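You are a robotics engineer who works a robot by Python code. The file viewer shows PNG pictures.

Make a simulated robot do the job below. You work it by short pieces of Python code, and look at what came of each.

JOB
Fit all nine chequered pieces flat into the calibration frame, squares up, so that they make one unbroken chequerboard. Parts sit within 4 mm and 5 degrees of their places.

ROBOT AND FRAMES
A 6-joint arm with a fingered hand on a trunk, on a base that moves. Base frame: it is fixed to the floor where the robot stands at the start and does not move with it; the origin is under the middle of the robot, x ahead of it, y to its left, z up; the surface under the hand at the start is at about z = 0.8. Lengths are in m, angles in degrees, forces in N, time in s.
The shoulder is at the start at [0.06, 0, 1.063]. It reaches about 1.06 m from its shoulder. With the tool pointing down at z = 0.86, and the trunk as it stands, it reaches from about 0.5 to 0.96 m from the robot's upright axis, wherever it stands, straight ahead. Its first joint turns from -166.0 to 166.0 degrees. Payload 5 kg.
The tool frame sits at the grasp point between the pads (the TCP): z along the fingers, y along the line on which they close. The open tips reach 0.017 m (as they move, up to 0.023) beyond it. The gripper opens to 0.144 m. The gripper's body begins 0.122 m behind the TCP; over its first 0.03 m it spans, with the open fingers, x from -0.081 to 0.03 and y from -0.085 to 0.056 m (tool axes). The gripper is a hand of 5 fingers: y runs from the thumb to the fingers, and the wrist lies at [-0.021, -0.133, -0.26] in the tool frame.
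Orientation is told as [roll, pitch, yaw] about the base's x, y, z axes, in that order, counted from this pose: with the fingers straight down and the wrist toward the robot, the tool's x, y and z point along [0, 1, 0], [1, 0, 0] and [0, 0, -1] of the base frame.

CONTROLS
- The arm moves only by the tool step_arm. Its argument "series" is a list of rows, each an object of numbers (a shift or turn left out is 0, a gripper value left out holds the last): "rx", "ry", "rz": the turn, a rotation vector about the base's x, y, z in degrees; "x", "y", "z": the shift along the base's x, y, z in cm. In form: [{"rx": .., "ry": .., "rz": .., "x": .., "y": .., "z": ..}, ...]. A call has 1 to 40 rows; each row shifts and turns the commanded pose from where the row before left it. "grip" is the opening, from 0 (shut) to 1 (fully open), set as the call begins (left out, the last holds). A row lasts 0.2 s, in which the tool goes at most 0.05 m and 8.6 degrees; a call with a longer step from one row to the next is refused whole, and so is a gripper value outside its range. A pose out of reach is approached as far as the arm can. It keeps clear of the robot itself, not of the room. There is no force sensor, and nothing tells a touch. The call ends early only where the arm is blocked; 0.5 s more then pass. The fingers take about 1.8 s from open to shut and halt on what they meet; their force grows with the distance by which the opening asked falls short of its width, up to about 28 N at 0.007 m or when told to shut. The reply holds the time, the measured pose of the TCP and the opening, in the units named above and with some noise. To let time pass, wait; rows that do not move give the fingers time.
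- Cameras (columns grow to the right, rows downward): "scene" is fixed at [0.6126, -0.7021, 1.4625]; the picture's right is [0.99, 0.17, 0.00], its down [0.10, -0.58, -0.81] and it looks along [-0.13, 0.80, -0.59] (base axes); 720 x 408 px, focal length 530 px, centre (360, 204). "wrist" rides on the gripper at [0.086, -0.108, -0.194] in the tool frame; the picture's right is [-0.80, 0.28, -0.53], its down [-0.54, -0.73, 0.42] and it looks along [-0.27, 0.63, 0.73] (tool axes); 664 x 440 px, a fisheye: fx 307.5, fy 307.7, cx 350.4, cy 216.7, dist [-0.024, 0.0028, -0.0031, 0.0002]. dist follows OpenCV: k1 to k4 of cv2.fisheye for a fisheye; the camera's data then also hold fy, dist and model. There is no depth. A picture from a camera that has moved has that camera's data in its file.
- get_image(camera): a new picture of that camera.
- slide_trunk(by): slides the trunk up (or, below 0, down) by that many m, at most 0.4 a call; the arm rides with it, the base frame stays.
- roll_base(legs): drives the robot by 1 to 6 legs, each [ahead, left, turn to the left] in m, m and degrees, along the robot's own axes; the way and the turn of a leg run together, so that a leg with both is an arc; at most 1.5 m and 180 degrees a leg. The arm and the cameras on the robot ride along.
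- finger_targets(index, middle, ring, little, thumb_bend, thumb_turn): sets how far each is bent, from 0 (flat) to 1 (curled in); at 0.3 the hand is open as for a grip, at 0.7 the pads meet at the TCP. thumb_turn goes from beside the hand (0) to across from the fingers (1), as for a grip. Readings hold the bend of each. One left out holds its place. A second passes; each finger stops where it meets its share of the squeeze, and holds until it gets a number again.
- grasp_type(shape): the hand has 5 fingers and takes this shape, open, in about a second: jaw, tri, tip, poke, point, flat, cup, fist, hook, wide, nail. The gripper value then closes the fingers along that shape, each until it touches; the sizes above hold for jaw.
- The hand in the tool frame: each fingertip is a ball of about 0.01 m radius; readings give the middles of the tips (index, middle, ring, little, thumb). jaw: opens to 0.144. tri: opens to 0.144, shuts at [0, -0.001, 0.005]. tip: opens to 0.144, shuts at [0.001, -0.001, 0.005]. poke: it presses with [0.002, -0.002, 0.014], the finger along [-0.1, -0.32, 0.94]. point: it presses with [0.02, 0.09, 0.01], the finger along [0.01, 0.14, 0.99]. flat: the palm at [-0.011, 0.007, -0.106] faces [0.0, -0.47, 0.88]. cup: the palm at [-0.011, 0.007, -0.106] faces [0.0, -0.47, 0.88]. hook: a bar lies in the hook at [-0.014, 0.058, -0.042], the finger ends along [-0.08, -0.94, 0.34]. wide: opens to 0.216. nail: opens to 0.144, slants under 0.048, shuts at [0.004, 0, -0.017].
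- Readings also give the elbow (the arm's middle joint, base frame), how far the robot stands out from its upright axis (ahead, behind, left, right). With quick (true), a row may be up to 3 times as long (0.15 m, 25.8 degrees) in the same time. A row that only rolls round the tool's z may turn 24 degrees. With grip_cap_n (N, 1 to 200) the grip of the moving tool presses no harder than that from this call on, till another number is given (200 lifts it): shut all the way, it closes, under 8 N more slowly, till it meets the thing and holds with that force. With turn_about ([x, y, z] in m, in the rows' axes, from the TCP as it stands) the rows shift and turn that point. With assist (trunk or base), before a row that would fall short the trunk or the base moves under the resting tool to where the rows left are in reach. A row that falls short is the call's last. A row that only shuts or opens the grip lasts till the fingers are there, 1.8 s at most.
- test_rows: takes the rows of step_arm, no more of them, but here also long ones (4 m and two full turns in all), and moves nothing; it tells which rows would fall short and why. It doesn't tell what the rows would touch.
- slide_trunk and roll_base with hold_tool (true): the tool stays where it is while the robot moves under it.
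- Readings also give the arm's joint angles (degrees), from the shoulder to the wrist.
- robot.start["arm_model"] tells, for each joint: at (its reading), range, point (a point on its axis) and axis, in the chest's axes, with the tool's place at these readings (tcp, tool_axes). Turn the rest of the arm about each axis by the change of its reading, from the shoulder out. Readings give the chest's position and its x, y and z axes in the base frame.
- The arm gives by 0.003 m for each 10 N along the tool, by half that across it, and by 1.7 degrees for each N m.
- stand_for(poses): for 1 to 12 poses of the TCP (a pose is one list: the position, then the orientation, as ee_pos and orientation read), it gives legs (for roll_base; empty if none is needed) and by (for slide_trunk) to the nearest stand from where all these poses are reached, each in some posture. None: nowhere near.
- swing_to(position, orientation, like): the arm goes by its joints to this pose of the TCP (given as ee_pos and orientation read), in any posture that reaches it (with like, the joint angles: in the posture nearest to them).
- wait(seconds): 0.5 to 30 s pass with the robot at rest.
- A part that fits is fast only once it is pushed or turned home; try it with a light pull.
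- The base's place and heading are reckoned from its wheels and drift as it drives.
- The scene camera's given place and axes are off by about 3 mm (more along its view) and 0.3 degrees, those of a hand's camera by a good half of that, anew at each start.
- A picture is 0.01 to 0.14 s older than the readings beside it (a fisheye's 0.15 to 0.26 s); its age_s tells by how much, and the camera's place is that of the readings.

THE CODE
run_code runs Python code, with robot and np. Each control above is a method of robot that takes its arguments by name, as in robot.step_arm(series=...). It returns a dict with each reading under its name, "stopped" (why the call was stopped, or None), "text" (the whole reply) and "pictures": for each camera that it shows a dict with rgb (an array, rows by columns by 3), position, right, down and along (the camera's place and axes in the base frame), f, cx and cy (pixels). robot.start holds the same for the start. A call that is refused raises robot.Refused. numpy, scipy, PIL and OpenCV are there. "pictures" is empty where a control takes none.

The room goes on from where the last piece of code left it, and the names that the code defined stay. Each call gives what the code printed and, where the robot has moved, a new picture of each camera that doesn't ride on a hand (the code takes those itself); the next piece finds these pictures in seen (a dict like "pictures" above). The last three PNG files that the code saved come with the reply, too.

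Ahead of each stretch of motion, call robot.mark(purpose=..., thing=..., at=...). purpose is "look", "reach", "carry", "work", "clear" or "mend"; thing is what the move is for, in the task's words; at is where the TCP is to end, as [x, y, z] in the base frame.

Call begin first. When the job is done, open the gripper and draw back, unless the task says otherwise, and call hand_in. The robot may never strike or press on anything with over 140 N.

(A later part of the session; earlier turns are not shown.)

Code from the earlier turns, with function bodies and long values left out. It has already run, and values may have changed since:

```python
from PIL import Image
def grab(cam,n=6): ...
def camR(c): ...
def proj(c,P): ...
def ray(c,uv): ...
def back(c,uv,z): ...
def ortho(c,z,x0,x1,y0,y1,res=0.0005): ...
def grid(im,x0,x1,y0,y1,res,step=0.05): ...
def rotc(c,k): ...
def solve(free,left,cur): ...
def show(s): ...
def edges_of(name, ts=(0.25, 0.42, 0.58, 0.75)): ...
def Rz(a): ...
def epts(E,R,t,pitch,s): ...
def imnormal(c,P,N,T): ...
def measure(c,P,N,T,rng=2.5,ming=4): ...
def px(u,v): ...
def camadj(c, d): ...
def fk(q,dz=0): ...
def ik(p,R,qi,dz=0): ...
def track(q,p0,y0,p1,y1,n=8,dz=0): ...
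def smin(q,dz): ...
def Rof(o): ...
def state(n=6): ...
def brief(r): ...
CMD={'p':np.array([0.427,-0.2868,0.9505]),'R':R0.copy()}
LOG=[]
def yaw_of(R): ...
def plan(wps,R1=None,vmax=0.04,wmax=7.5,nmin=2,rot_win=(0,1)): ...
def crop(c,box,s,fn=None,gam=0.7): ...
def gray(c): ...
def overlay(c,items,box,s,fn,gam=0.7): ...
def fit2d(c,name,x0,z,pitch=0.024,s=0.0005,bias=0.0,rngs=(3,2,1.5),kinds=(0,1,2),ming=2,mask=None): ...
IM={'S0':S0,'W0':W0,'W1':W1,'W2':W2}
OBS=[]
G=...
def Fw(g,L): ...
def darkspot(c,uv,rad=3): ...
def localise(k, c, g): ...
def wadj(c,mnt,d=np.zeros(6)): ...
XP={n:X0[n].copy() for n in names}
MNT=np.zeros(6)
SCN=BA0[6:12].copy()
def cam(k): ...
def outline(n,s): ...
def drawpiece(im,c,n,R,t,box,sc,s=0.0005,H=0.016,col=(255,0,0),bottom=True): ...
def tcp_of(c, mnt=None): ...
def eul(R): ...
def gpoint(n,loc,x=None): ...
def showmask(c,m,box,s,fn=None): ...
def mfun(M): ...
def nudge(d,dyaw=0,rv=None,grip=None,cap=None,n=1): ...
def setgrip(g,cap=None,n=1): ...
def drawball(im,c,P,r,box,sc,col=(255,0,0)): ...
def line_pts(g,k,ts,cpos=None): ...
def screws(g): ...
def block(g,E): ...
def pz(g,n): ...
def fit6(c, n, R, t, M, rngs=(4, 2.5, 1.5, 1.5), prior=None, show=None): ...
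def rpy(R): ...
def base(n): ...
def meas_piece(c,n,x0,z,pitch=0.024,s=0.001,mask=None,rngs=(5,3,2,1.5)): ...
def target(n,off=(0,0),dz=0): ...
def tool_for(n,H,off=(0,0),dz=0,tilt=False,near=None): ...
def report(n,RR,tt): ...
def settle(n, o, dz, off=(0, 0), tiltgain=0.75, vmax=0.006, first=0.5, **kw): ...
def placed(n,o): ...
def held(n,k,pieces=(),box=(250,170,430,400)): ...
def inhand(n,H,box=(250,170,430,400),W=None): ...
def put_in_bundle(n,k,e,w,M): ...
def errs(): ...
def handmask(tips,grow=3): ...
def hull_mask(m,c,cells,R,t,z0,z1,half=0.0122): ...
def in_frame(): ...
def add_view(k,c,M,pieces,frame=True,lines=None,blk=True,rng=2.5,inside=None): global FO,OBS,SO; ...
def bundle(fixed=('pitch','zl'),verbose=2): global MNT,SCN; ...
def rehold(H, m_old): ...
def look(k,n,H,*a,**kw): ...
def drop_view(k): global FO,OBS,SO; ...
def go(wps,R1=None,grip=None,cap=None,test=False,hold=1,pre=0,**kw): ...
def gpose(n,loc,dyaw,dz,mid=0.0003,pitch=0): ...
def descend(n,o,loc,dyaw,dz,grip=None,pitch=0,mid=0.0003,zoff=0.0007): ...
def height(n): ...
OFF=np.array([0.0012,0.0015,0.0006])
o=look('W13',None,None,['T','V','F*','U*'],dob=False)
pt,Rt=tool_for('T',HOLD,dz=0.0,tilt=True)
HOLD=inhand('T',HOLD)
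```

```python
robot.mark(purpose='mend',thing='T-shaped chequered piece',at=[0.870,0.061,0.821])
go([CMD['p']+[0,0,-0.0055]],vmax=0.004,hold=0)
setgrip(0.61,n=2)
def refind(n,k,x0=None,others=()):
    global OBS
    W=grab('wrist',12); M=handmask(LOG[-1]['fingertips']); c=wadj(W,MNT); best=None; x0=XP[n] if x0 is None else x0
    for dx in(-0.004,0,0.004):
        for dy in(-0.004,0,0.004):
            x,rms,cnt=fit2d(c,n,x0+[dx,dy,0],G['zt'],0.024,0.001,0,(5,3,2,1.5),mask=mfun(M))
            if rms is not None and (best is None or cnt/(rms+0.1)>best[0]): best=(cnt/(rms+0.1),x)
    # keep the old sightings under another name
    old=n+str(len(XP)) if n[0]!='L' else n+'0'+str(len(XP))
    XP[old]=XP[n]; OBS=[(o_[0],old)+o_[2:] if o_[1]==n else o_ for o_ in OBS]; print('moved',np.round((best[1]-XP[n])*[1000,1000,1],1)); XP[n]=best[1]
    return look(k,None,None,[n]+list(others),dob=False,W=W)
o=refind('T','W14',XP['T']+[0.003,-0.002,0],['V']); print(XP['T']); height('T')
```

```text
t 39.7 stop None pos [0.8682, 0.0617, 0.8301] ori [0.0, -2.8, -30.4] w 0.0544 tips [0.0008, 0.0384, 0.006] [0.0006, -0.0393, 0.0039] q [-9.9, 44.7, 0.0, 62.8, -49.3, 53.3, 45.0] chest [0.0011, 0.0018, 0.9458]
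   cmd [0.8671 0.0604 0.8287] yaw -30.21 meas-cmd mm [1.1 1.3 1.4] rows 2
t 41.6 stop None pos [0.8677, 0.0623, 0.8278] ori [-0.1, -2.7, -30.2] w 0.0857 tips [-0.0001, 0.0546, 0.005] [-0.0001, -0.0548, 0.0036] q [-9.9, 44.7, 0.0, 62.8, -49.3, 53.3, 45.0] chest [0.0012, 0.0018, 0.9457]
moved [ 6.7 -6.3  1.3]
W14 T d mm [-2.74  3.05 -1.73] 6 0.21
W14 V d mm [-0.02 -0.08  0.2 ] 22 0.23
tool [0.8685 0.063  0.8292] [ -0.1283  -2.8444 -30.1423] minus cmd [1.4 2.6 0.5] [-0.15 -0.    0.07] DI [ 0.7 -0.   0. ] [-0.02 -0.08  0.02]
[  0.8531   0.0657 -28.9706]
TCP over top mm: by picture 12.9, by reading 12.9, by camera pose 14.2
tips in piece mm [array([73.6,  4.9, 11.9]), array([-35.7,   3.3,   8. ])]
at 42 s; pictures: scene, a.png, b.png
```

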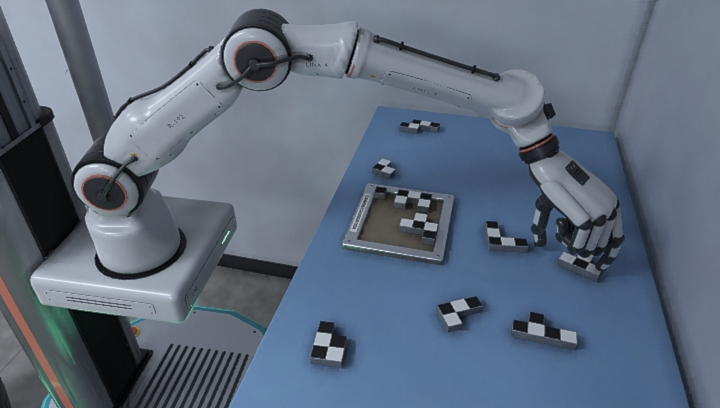

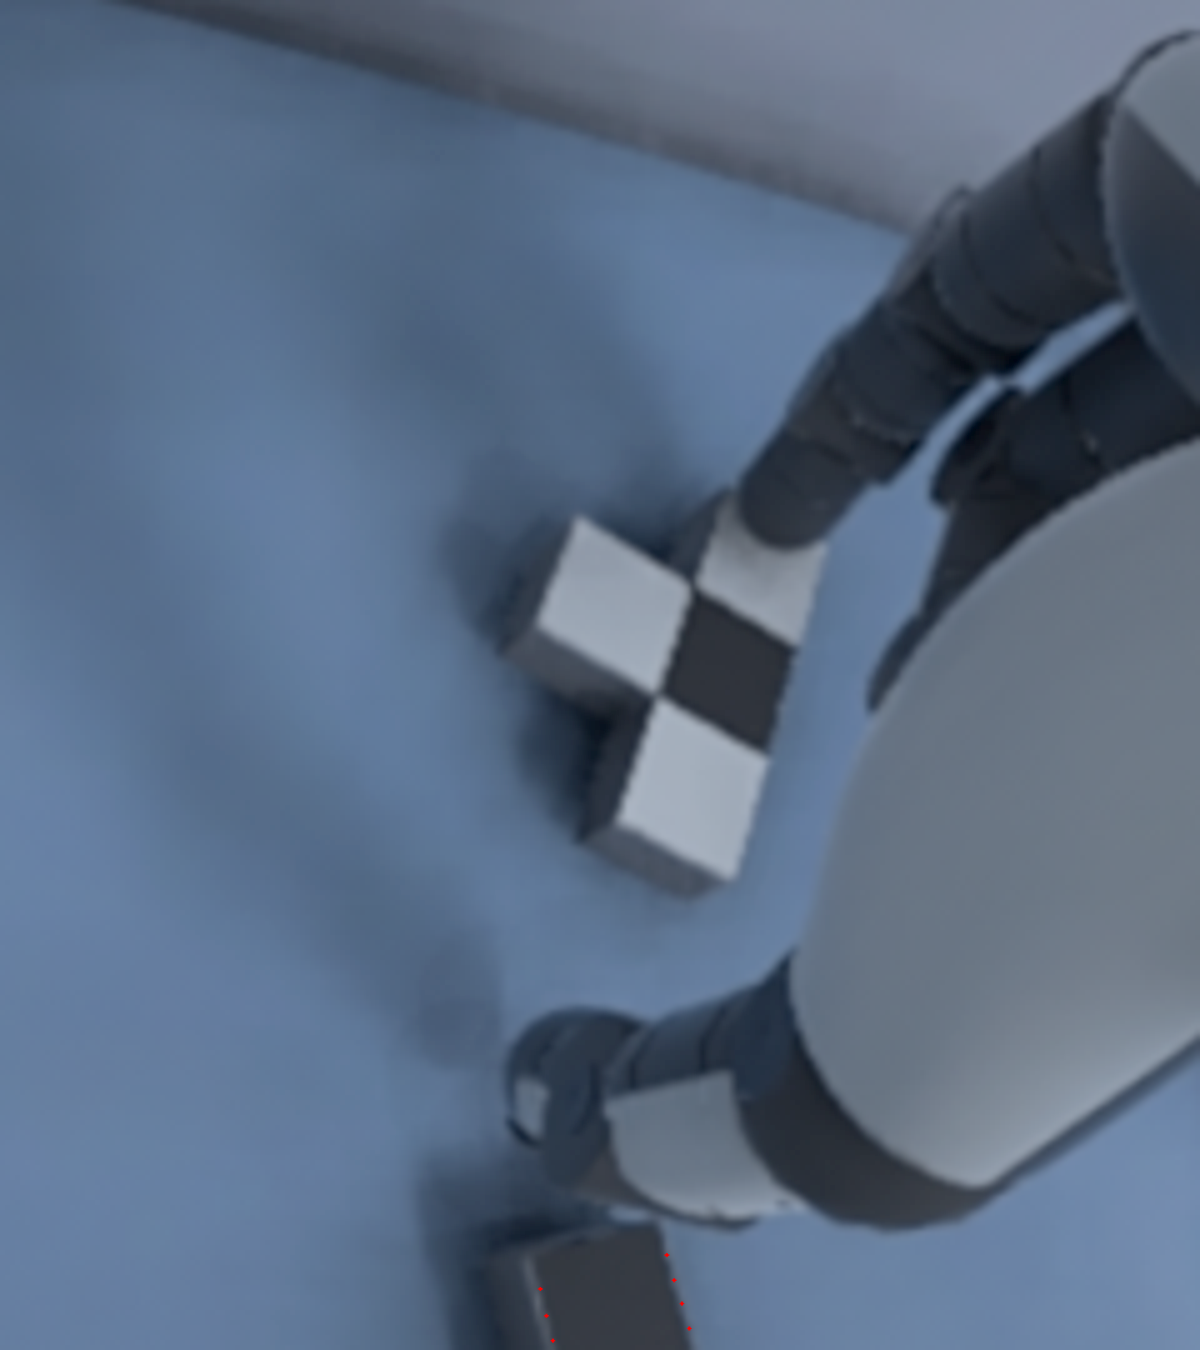

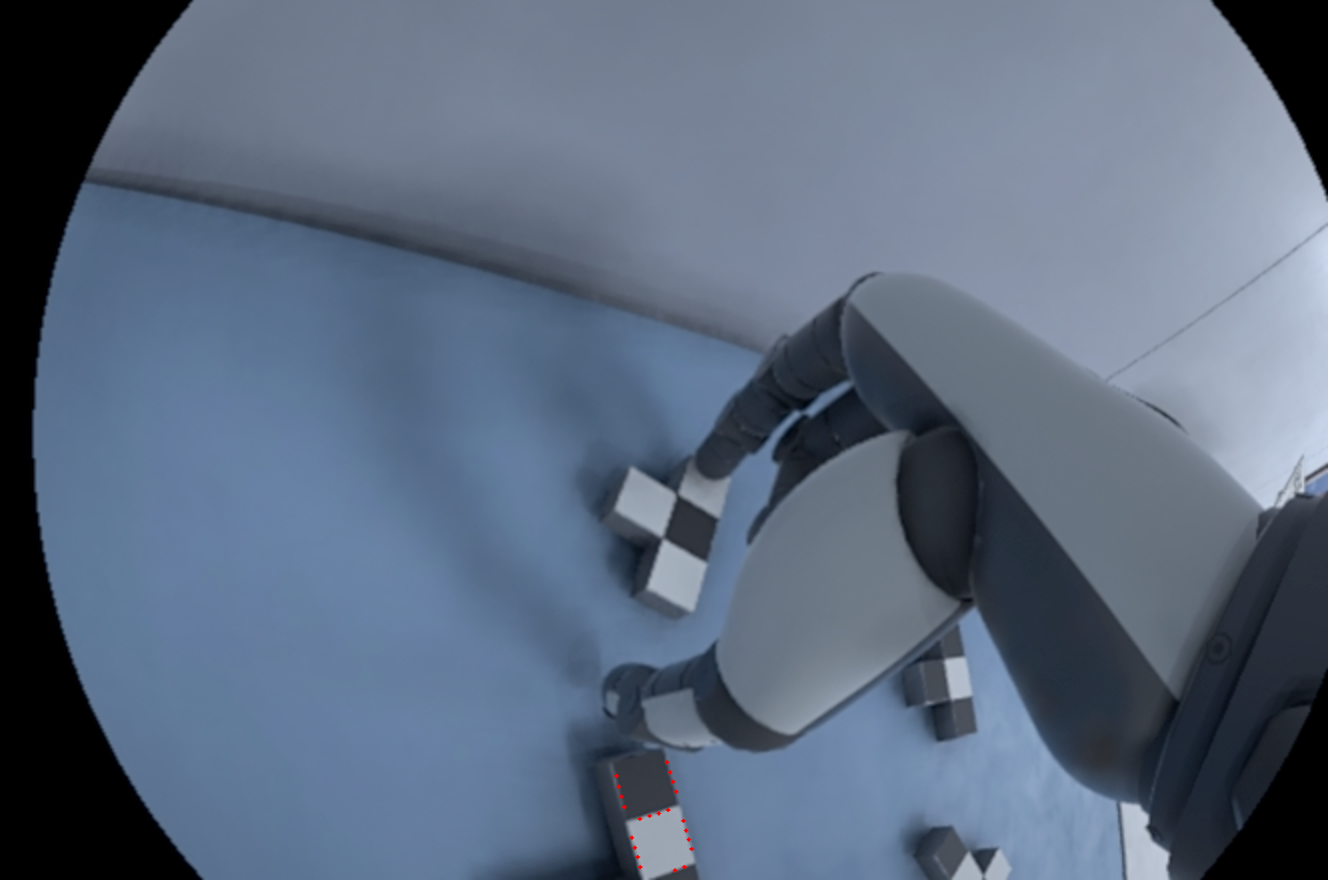

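```python
c=cam('W14'); pb=back(c,np.array([345.6,265.]),G['zt']); x0=np.r_[(pb-Rz(-30)@[0.024,0,0])[:2],-30]
M=handmask(LOG[-1]['fingertips'])
x,rms,cnt=fit2d(c,'T',x0,G['zt'],0.024,0.001,0,(5,3,2,1.5),mask=mfun(M)); print(x,rms,cnt,x-XP['T'])
XP['T']=x; o=look('W14',None,None,['T','V'],dob=False,W=IM['W14'])
RR,tt,info=fit6(o['c'],'T',Rz(x[2]),np.r_[x[:2],G['zt']],M); print(rpy(RR),tt,info); height('T')
S=grab('scene',12); im=crop(S,(520,205,640,300),10).copy(); c=camadj(S,SCN); drawpiece(im,c,'T',Rz(XP['T'][2]),np.r_[XP['T'][:2],G['zt']],(520,205),10,bottom=False)
for i in(0,4): drawball(im,c,o['p']+o['R']@np.array(LOG[-1]['fingertips'][i]),0.0095,(520,205),10)
Image.fromarray(im).save('b.png')
```

```text
[  0.8668   0.0585 -28.6006] 0.16230936722689335 48 [ 0.0137 -0.0071  0.37  ]
W14 T d mm [-0.01  0.03  0.02] 48 0.15
W14 V d mm [-0.02 -0.11  0.26] 22 0.24
tool [0.8685 0.0629 0.8288] [ -0.1698  -2.7402 -30.1378] minus cmd [1.4 2.6 0.1] [-0.19  0.1   0.07] DI [ 1.  -0.1 -0.2] [-0.    0.03  0.03]
[  0.08  -0.64 -28.4 ] [0.8667 0.0583 0.8141] {'n': 82, 'rms': 0.086, 'sd_mm': array([0.25, 0.43, 0.61]), 'sd_deg': array([0.39, 0.39, 0.23])}
TCP over top mm: by picture 14.5, by reading 12.9, by camera pose 14.2
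tips in piece mm [array([54.3,  3. , 11.8]), array([-55. ,   6.1,   8. ])]
at 42 s; pictures: a.png, b.png
```

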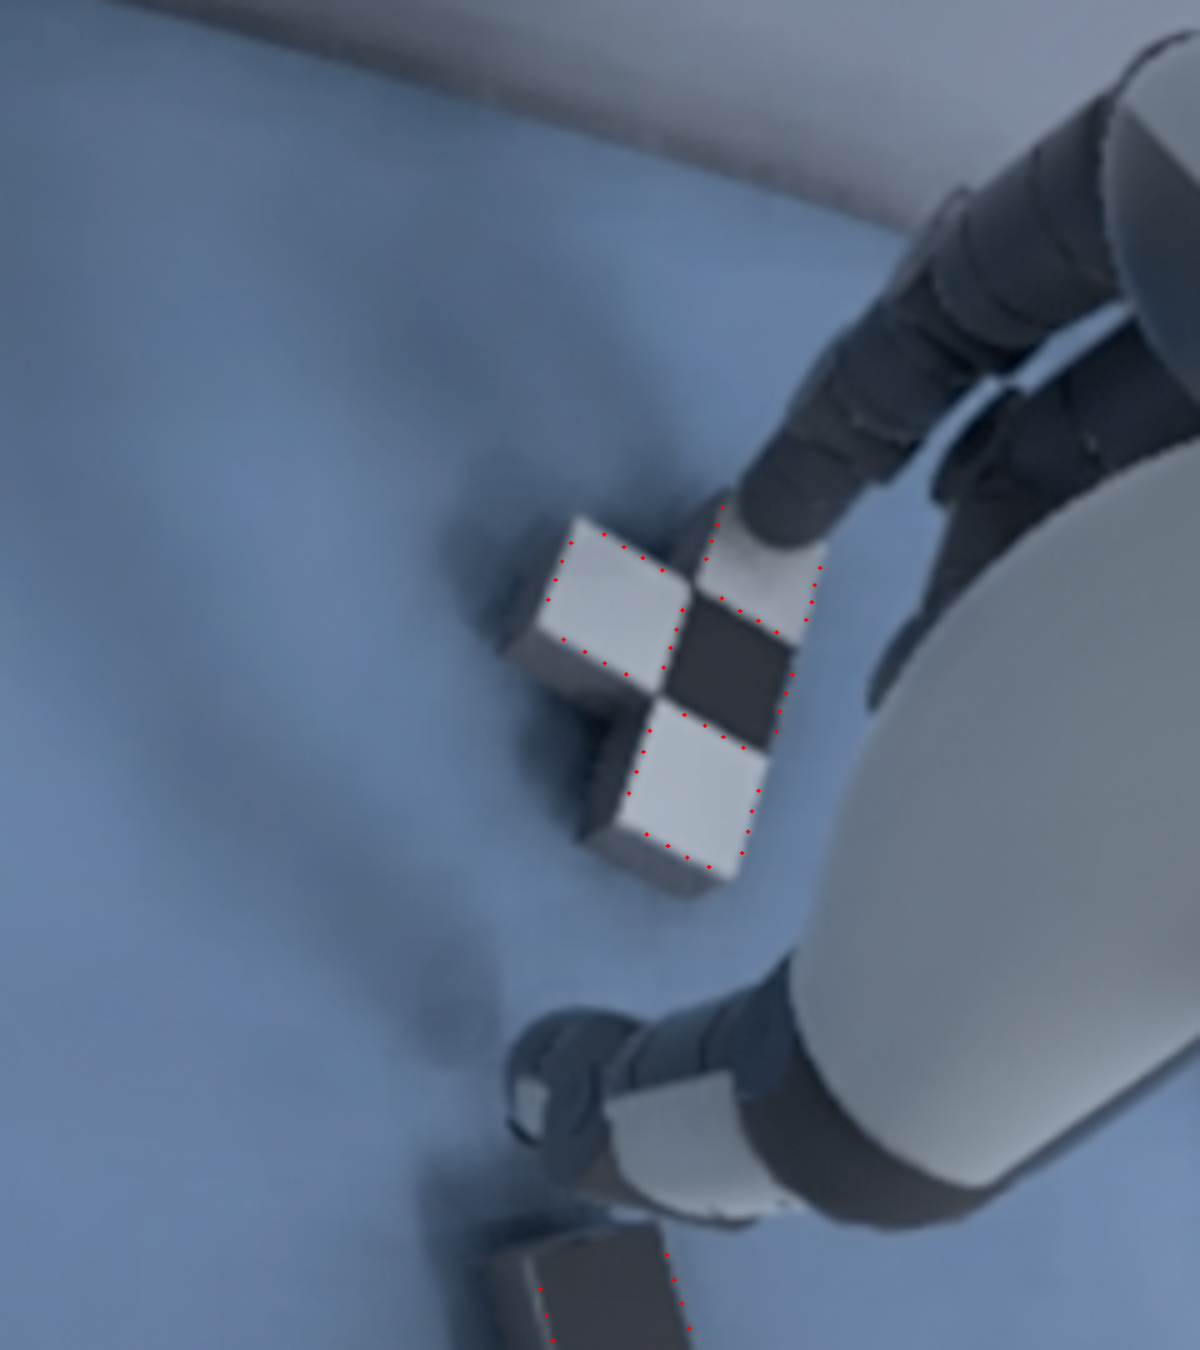

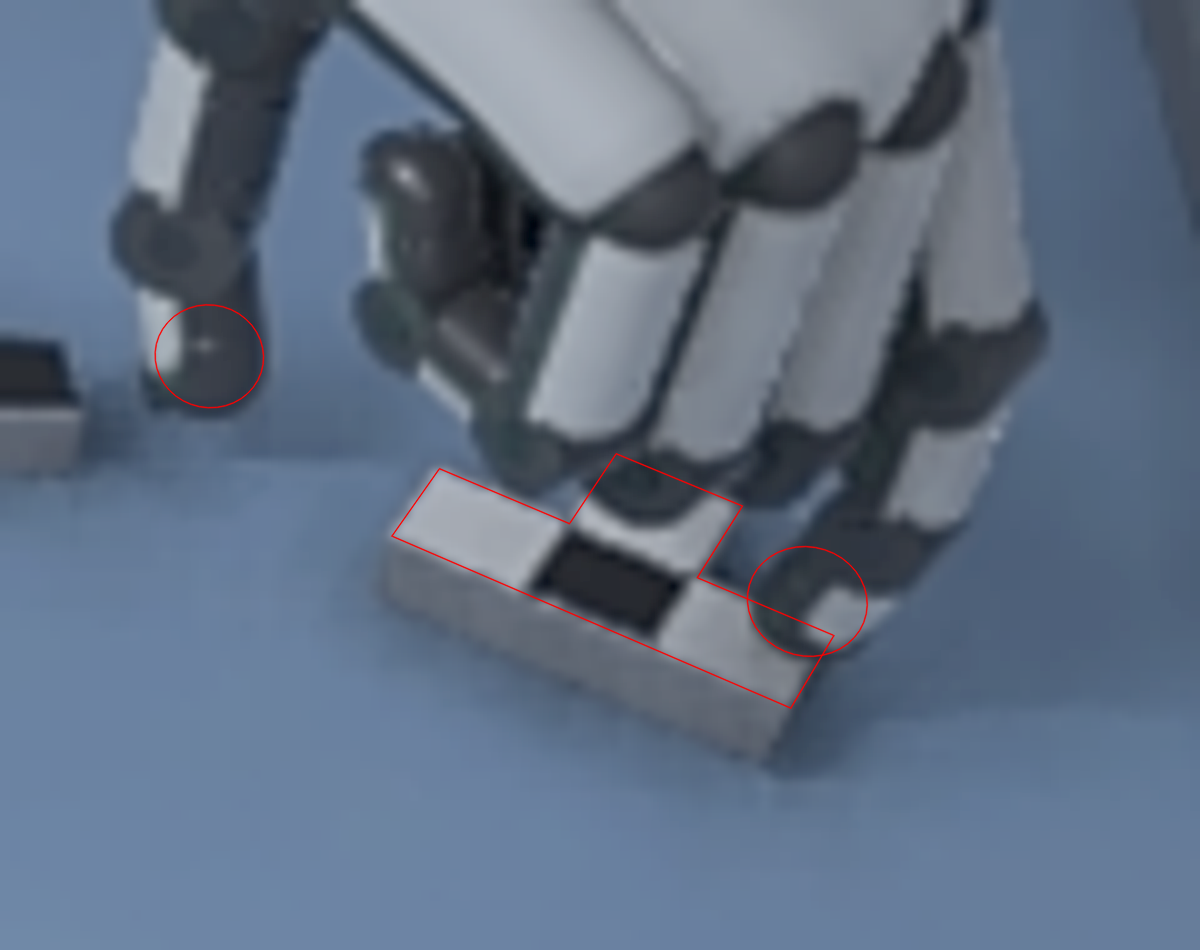

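```python
pg,Rg=gpose('T',(1,0.15),0,0.006,0,-2.3); d=pg-o['p']; d[2]=pg[2]-0.0008-CMD['p'][2]; print(pg,d)
robot.mark(purpose='mend',thing='T-shaped chequered piece',at=pg.tolist())
a=CMD['p']
go([a+[0,0,0.007],a+[d[0],d[1],0.007],a+d],Rg@o['R'].T@CMD['R'],vmax=0.007,rot_win=(0.2,0.7))
height('T')
```

```text
[0.8891 0.0504 0.8209] [ 0.0206 -0.0126 -0.0086]
t 43.9 stop None pos [0.8895, 0.0487, 0.8203] ori [0.1, -2.5, -28.6] w 0.088 tips [0.0005, 0.0544, 0.0064] [-0.0001, -0.0548, 0.0036] q [-8.1, 48.7, 0.0, 57.2, -46.2, 52.8, 39.9] chest [0.0013, 0.0017, 0.9457]
   cmd [0.8877 0.0478 0.8201] yaw -28.63 meas-cmd mm [1.8 0.9 0.2] rows 10
TCP over top mm: by picture 5.8, by reading 5.4, by camera pose 5.5
tips in piece mm [array([80.3,  3.8,  1.5]), array([-28.9,   2.9,  -0.5])]
at 44 s; pictures: scene
```

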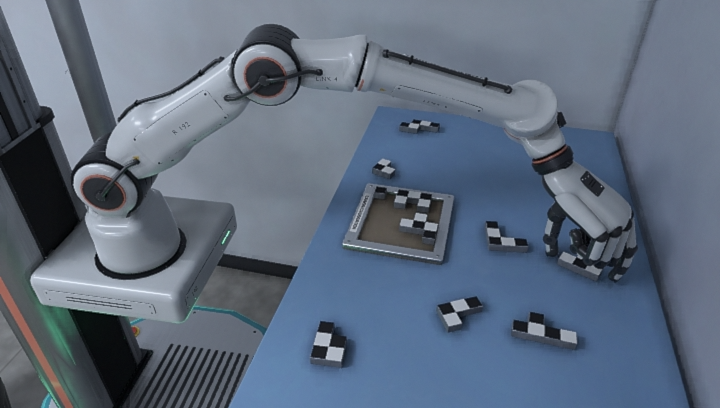

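```python
setgrip(0,10)
HOLD,Wg,Mg=held('T','Wg')
pt,Rt=tool_for('T',HOLD,dz=0.0,tilt=True); print(pt,eul(Rt))
robot.mark(purpose='carry',thing='T-shaped chequered piece',at=pt.tolist())
go([CMD['p']+[0,0,0.012]],vmax=0.008)
HOLD=inhand('T',HOLD)
```

```text
t 45.6 stop None pos [0.8896, 0.0488, 0.8204] ori [0.1, -2.5, -28.6] w 0.0645 tips [0.0005, 0.043, 0.0061] [0.0001, -0.0439, 0.0041] q [-8.1, 48.7, 0.0, 57.1, -46.2, 52.8, 39.9] chest [0.0013, 0.0017, 0.9457]
tool [0.8892 0.0497 0.8205] [ -0.0047  -2.5234 -28.5377] piece [ -0.14  -0.16 -28.12] top over its rest mm -0.50 moved [ 0.5 -1.5  0.4] {'n': 75, 'rms': 0.107, 'sd_mm': array([0.25, 0.45, 0.7 ]), 'sd_deg': array([0.39, 0.45, 0.21])}
tips in piece mm [array([66. ,  4.1,  1.8]), array([-20.9,   4.4,   0.2])]
[0.5901 0.0592 0.8258] [ 0.1359 -2.362  -5.0253]
t 46.4 stop None pos [0.8907, 0.05, 0.833] ori [0.1, -2.6, -28.5] w 0.064 tips [0.0002, 0.0425, 0.0066] [0.0004, -0.0454, 0.0037] q [-8.1, 48.2, 0.0, 56.2, -45.9, 54.1, 38.5] chest [0.0012, 0.0017, 0.9457]
   cmd [0.8877 0.0478 0.8321] yaw -28.63 meas-cmd mm [3.  2.2 0.9] rows 3
piece [ -0.2   -0.65 -28.23] top over its rest mm 12.72 {'n': 75, 'rms': 0.112, 'sd_mm': array([0.25, 0.46, 0.71]), 'sd_deg': array([0.4 , 0.45, 0.21])} slip mm [ 0.04 -0.78 -0.36] [-0.44 -0.11  0.04]
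at 46 s; pictures: scene, a.png
```

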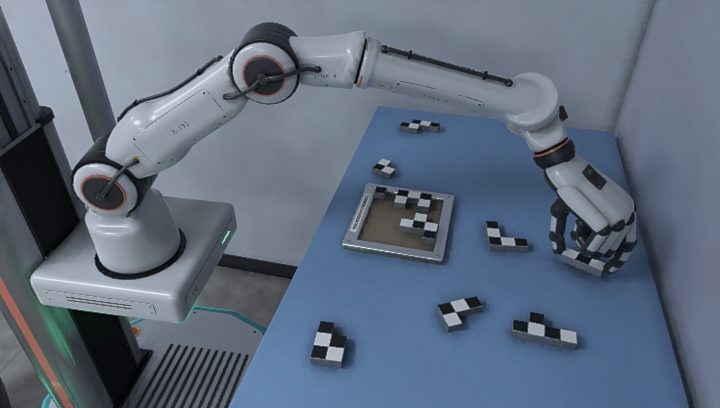

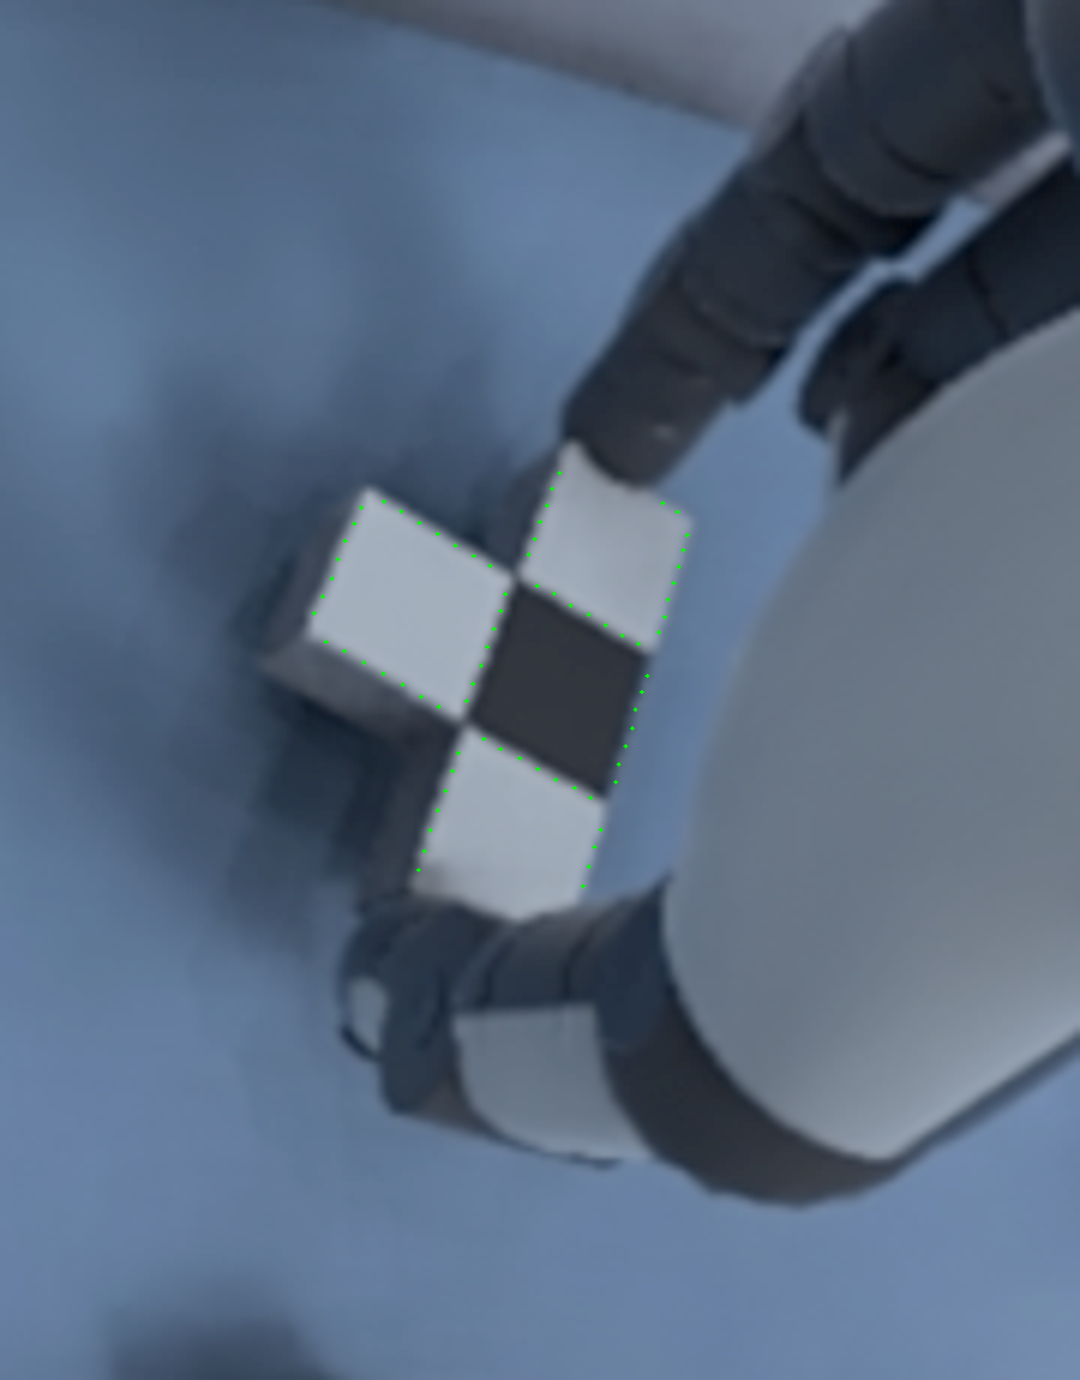

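```python
pt,Rt=tool_for('T',HOLD,dz=0.019,tilt=True); b=pt-OFF; a=CMD['p']
wp=[a+[0,0,0.025],np.r_[b[:2],b[2]+0.014],b]
go(wp,Rt,vmax=0.032,rot_win=(0.04,0.9))
o=look('W15','T',HOLD,['U*','F*','L3','V'],dob=True); errs()
```

```text
t 49.5 stop None pos [0.5903, 0.0571, 0.844] ori [0.2, -1.5, -5.0] w 0.0644 tips [0.0002, 0.0425, 0.0066] [-0.0002, -0.0432, 0.0044] q [-6.9, -1.5, 0.0, 125.9, -28.3, 21.8, 25.7] chest [0.001, 0.0005, 0.9463]
   cmd [0.5897 0.0575 0.8439] yaw -4.99 meas-cmd mm [ 0.6 -0.4  0.1] rows 14
W15 U* d mm [ 0.06 -0.07  0.04] 60 0.15
W15 F* d mm [-0.02  0.04  0.01] 53 0.19
W15 L3 d mm [ 0.11 -0.13  0.13] 13 0.02
W15 V d mm [-0.02  0.02  0.13] 64 0.22
{'zt': 814.87, 'sw': 0.9, 'sb': 1.15, 'bS': 0.07, 'bW': -0.08, 'fx': 560.91, 'fy': 129.65, 'fa': -4.6, 'zr': 810.55, 'zb': 819.76, 'sx': 84.3, 'sy': 93.98, 'lL': -91.47, 'lR': -78.35, 'ia': 73.1, 'ib': 84.75, 'zeta': 1.56, 'sd': 0.42, 'lh': 65.08}
mount [2.144  0.9765 0.6615] [-0.0563 -0.217   0.1307]
worst {('W6', 'iR'): 0.97, ('W7', 'iB'): 1.7, ('W7', 'iR'): 1.13, ('W7', 'lT'): 0.99, ('S0', 'screws'): 0.92, ('W5', 'screws'): 1.03, ('W6', 'screws'): 1.04, ('W10', 'screws'): 0.97, ('W11', 'screws'): 0.93, ('W12', 'screws'): 0.94, ('W15', 'screws'): 1.01}
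tool [0.5908 0.0587 0.8448] [ 0.2385 -2.0704 -4.9073] minus cmd [1.1 1.2 0.9] [-0.01 -0.15  0.08] DI [-1.5  0.4 -0.2] [ 0.04 -0.43 -0.03]
T error in frame axes mm [-0.04 -0.05 19.74] deg [ 0.05  0.07 -0.  ]
{'n': 74, 'rms': 0.112, 'sd_mm': array([0.4 , 0.31, 0.7 ]), 'sd_deg': array([0.43, 0.42, 0.21])} slip mm [ 0.19  0.07 -0.59] [0.22 0.06 0.08]
U error in frame axes mm [-0.49  0.27  0.  ] deg [ 0.    0.   -0.53]
F error in frame axes mm [0.   0.39 0.  ] deg [0.   0.   0.12]
at 50 s; pictures: scene, a.png, b.png
```

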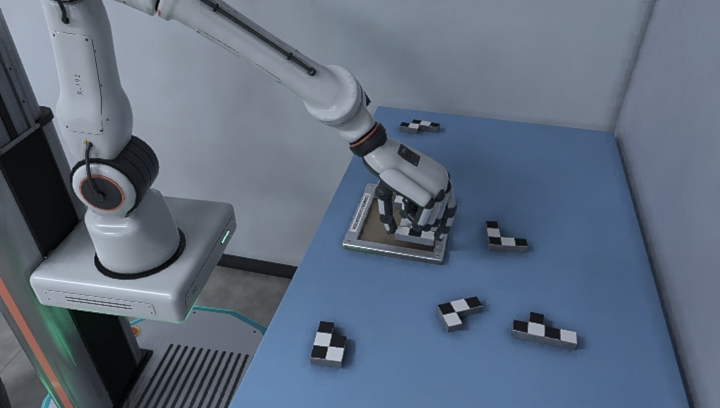

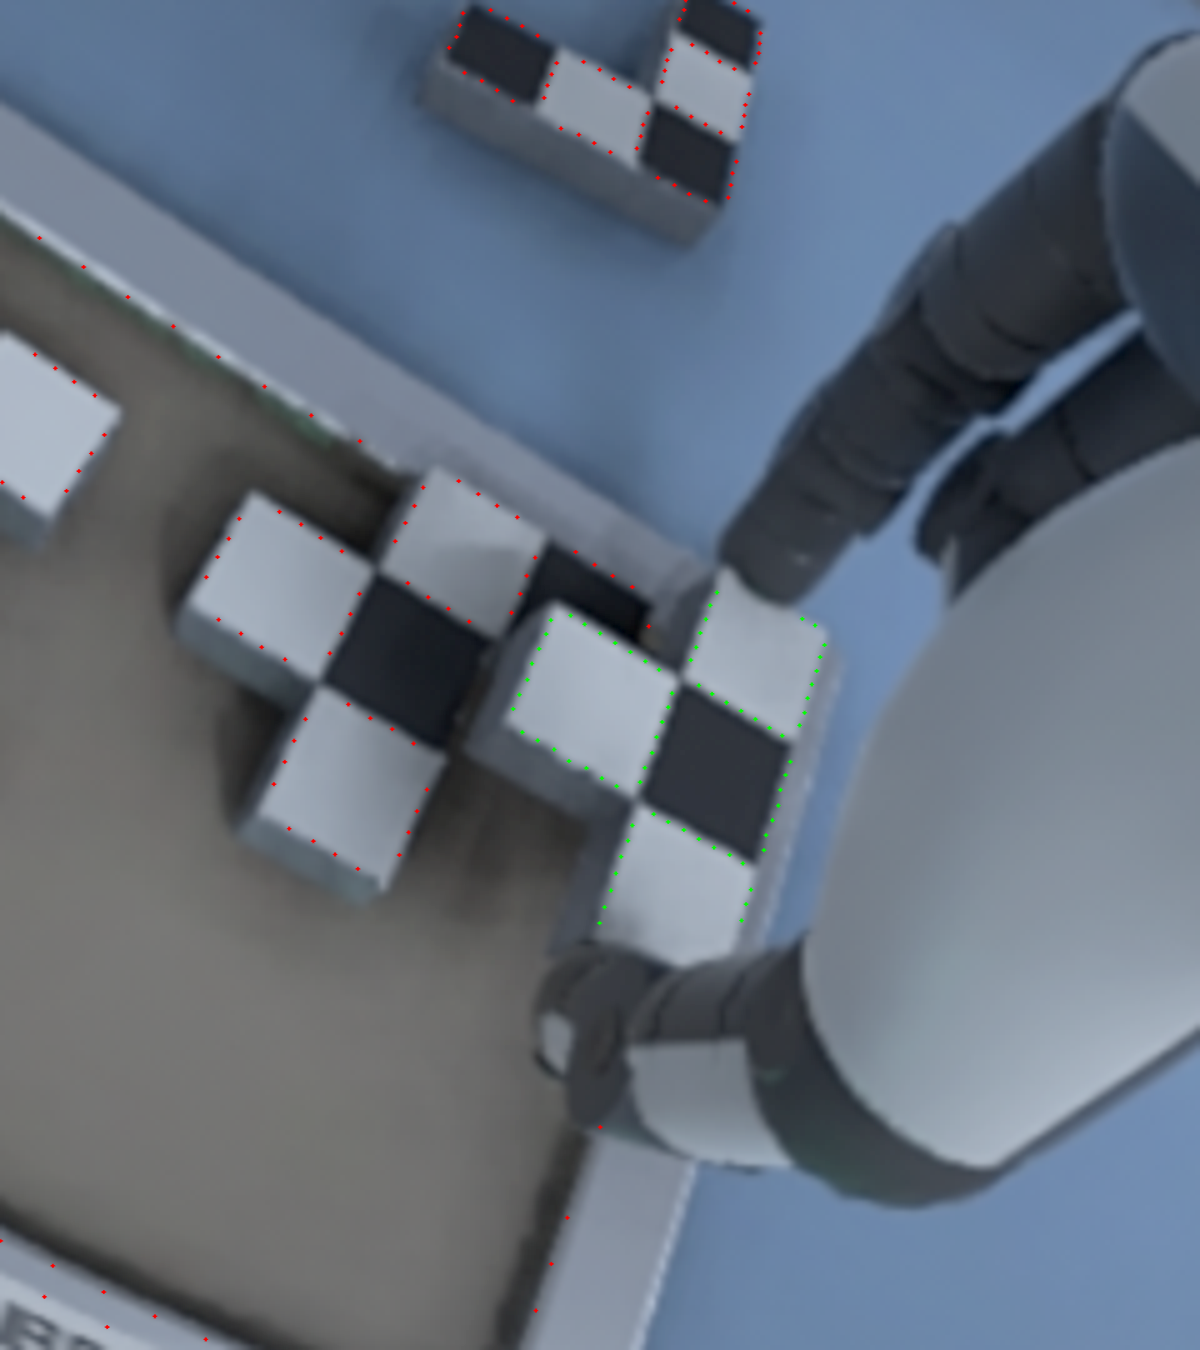

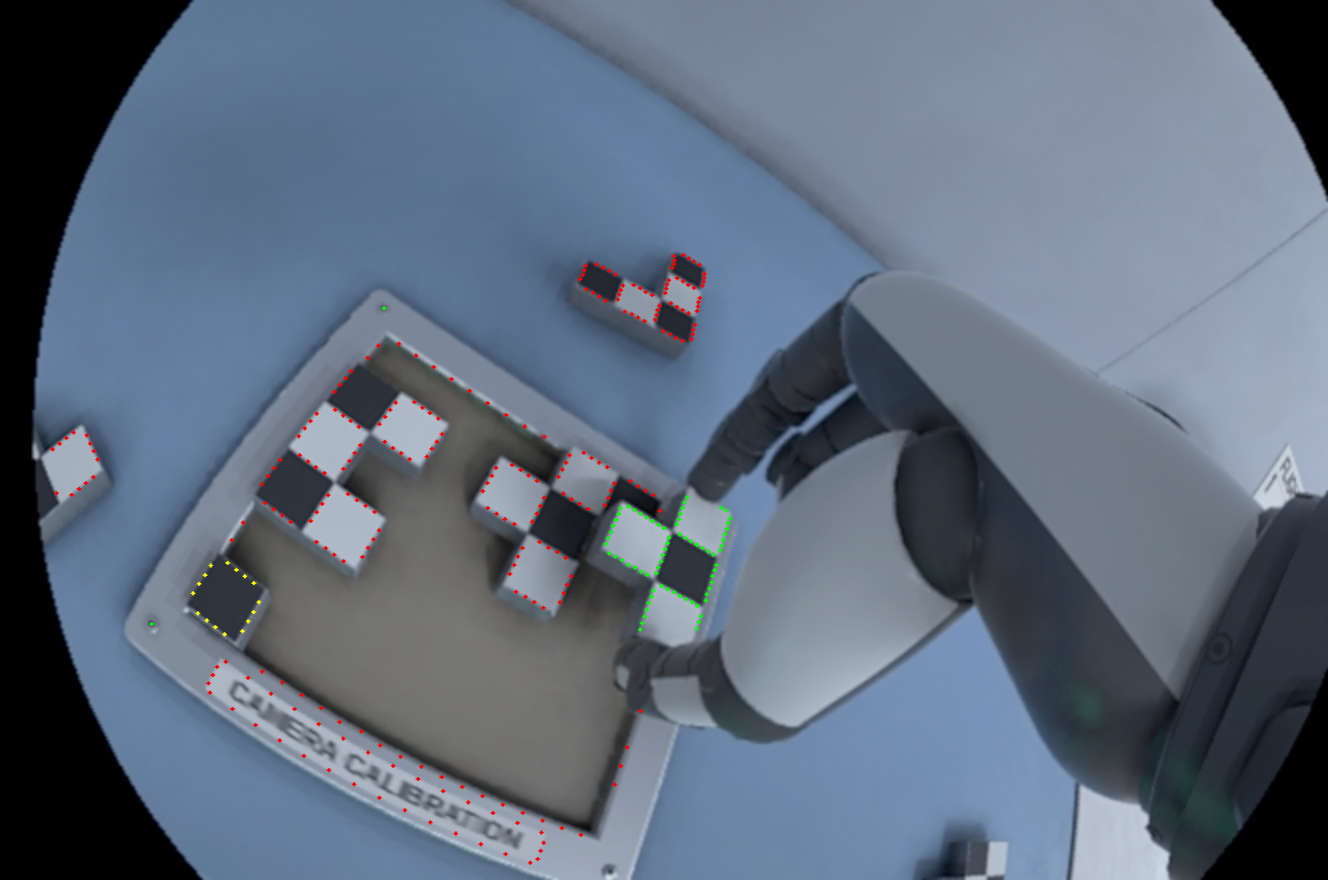

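```python
HOLD=o['H']
def relook(k,n,pieces,**kw):
    r=robot.wait(seconds=0.5); LOG.append(r); brief(r); drop_view(k); return look(k,n,HOLD,pieces,dob=False,**kw)
o=relook('W15','T',['U*','F*','V'])
```

```text
t 50.0 stop None pos [0.5904, 0.0571, 0.8441] ori [0.2, -1.5, -4.9] w 0.0644 tips [0.0002, 0.0425, 0.0066] [-0.0002, -0.0432, 0.0044] q [-6.9, -1.5, 0.0, 125.9, -28.3, 21.8, 25.6] chest [0.0009, 0.0005, 0.9463]
W15 U* d mm [ 0.03 -0.06  0.02] 60 0.17
W15 F* d mm [-0.04  0.03 -0.06] 53 0.19
W15 V d mm [-0.01  0.07 -0.11] 63 0.18
tool [0.5908 0.0581 0.8448] [ 0.0679 -1.7015 -4.9289] minus cmd [1.1 0.6 0.9] [-0.18  0.22  0.06] DI [-0.3  0.2  0.2] [-0.07 -0.07 -0.09]
T error in frame axes mm [-0.04 -0.69 19.84] deg [-0.16  0.42 -0.03]
{'n': 73, 'rms': 0.107, 'sd_mm': array([0.39, 0.32, 0.7 ]), 'sd_deg': array([0.43, 0.42, 0.21])} slip mm [ 0.03 -0.01  0.03] [-0.03 -0.04  0.  ]
at 50 s; pictures: scene, a.png, b.png
```

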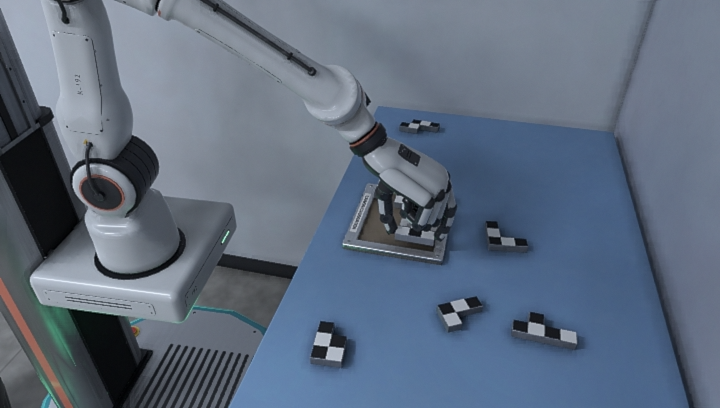

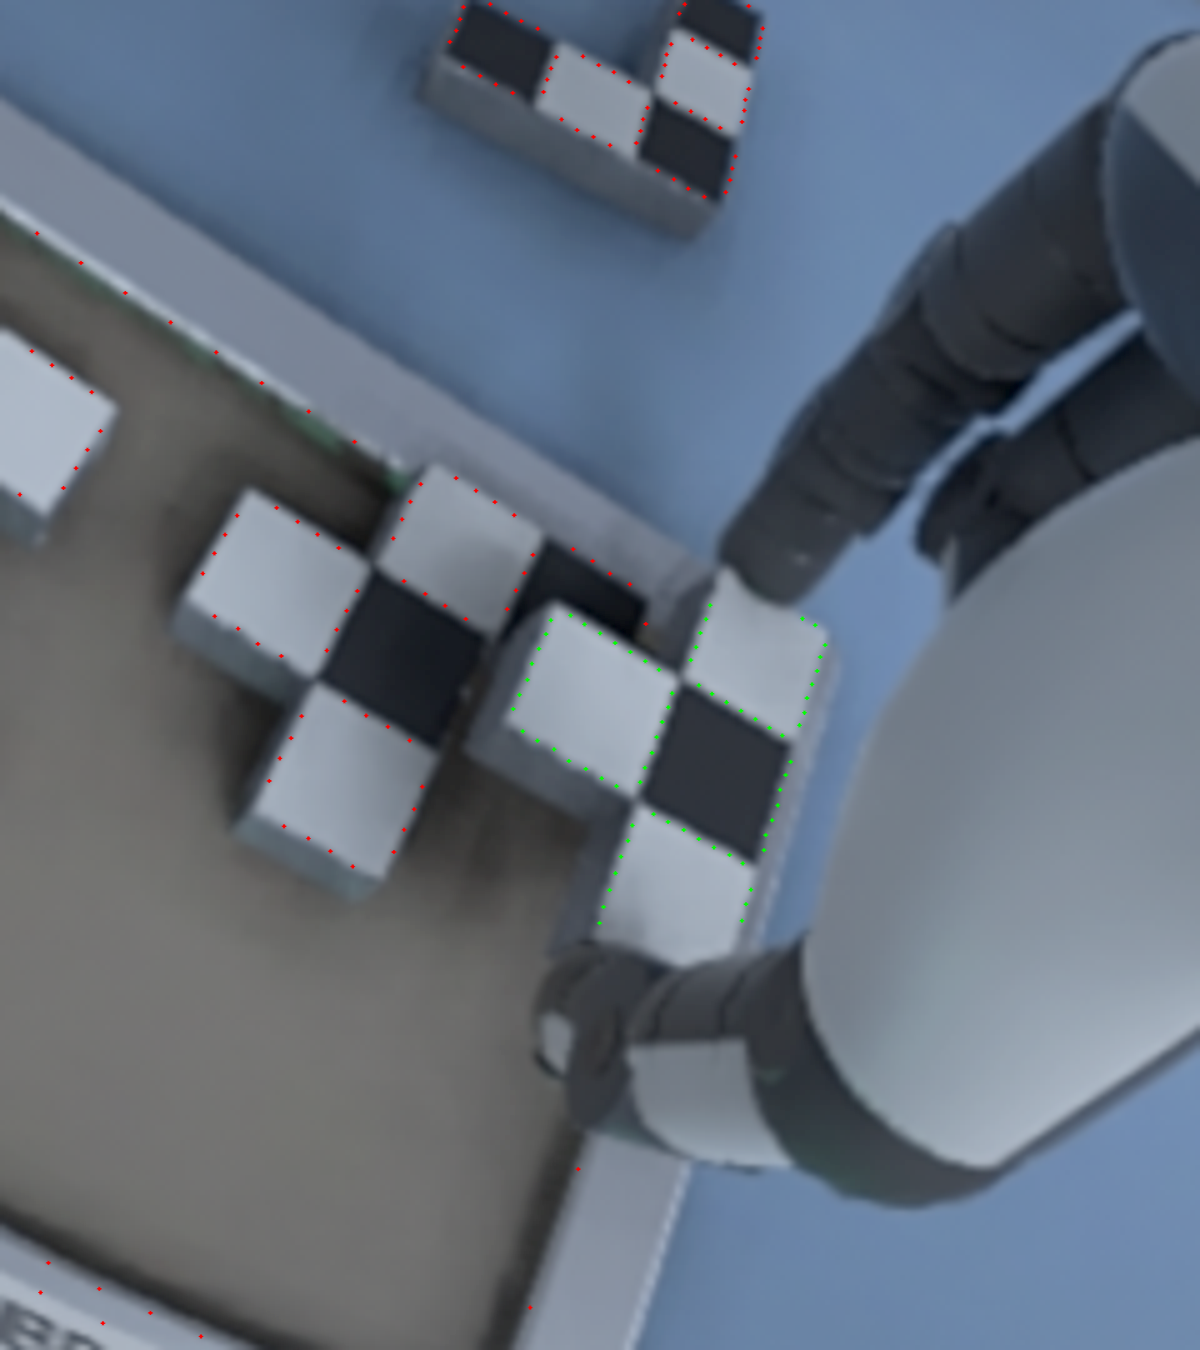

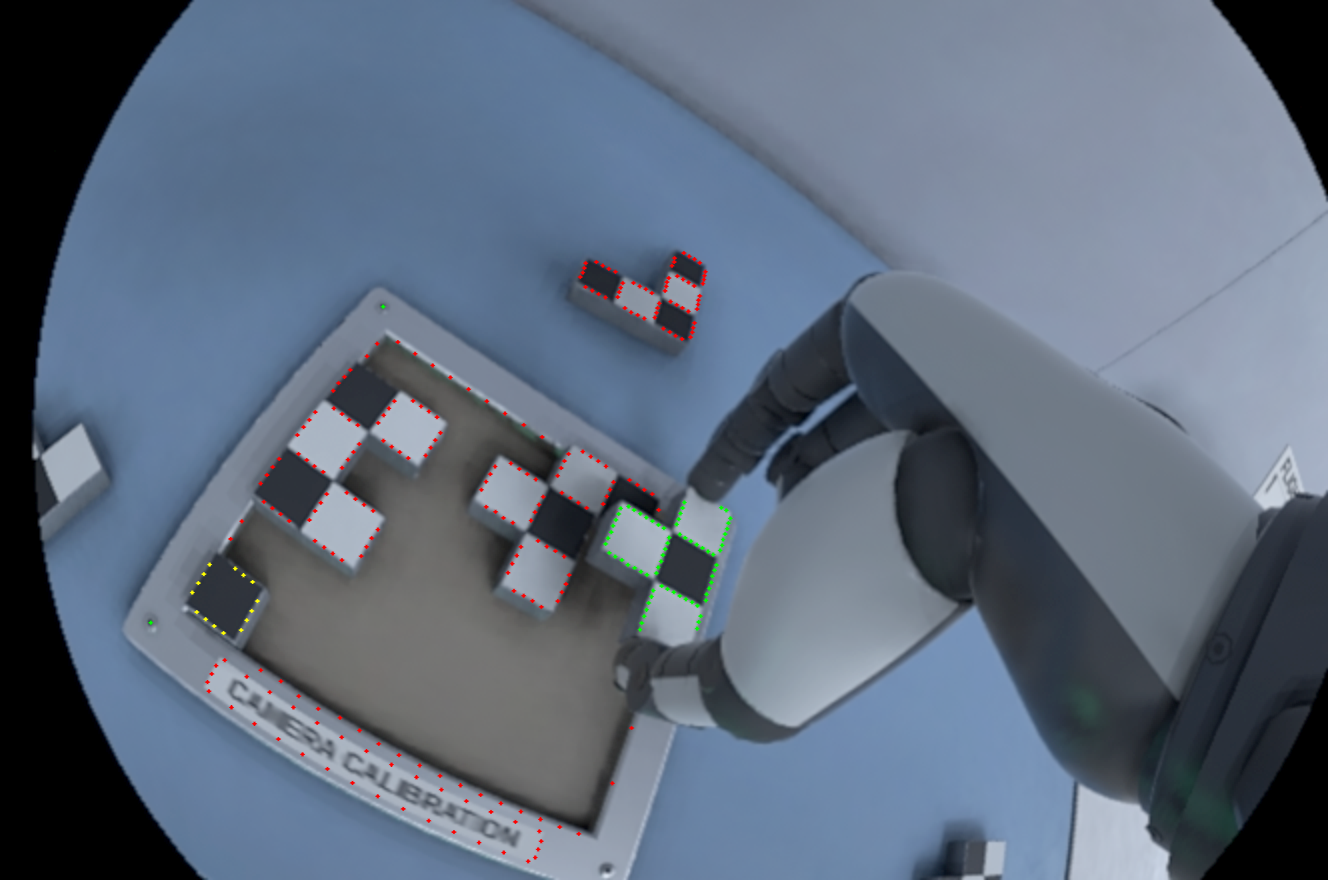

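```python
HOLD=o['H']
settle('T',o,0.009,off=(-0.0002,0.0),tiltgain=0.5,vmax=0.005,hold=3)
o=look('W16','T',HOLD,['U*','F*','V'],dob=False)
```

```text
move mm [ -0.12   0.69 -10.85] turn [ 0.08 -0.21  0.03]
t 51.5 stop None pos [0.5902, 0.0596, 0.8332] ori [0.2, -2.1, -4.9] w 0.0644 tips [0.0002, 0.0425, 0.0066] [-0.0002, -0.0432, 0.0044] q [-7.1, -0.7, 0.0, 127.0, -31.0, 19.4, 29.8] chest [0.001, 0.0005, 0.9463]
   cmd [0.5896 0.0582 0.833 ] yaw -4.96 meas-cmd mm [0.6 1.4 0.2] rows 7
W16 U* d mm [ 0.08 -0.08  0.04] 61 0.18
W16 F* d mm [-0.05  0.05 -0.05] 52 0.18
W16 V d mm [-0.02  0.07  0.01] 59 0.17
tool [0.5906 0.0593 0.8341] [ 0.1637 -2.1493 -4.8914] minus cmd [1.  1.  1.1] [-0.16 -0.02  0.07] DI [-0.7  0.3 -1.4] [-0.11 -0.12 -0.08]
T error in frame axes mm [-0.21  0.44  8.94] deg [-0.04 -0.06  0.02]
{'n': 74, 'rms': 0.112, 'sd_mm': array([0.4 , 0.32, 0.7 ]), 'sd_deg': array([0.42, 0.43, 0.21])} slip mm [-0.12  0.04  0.16] [-0.03  0.03 -0.01]
at 52 s; pictures: scene, a.png, b.png
```

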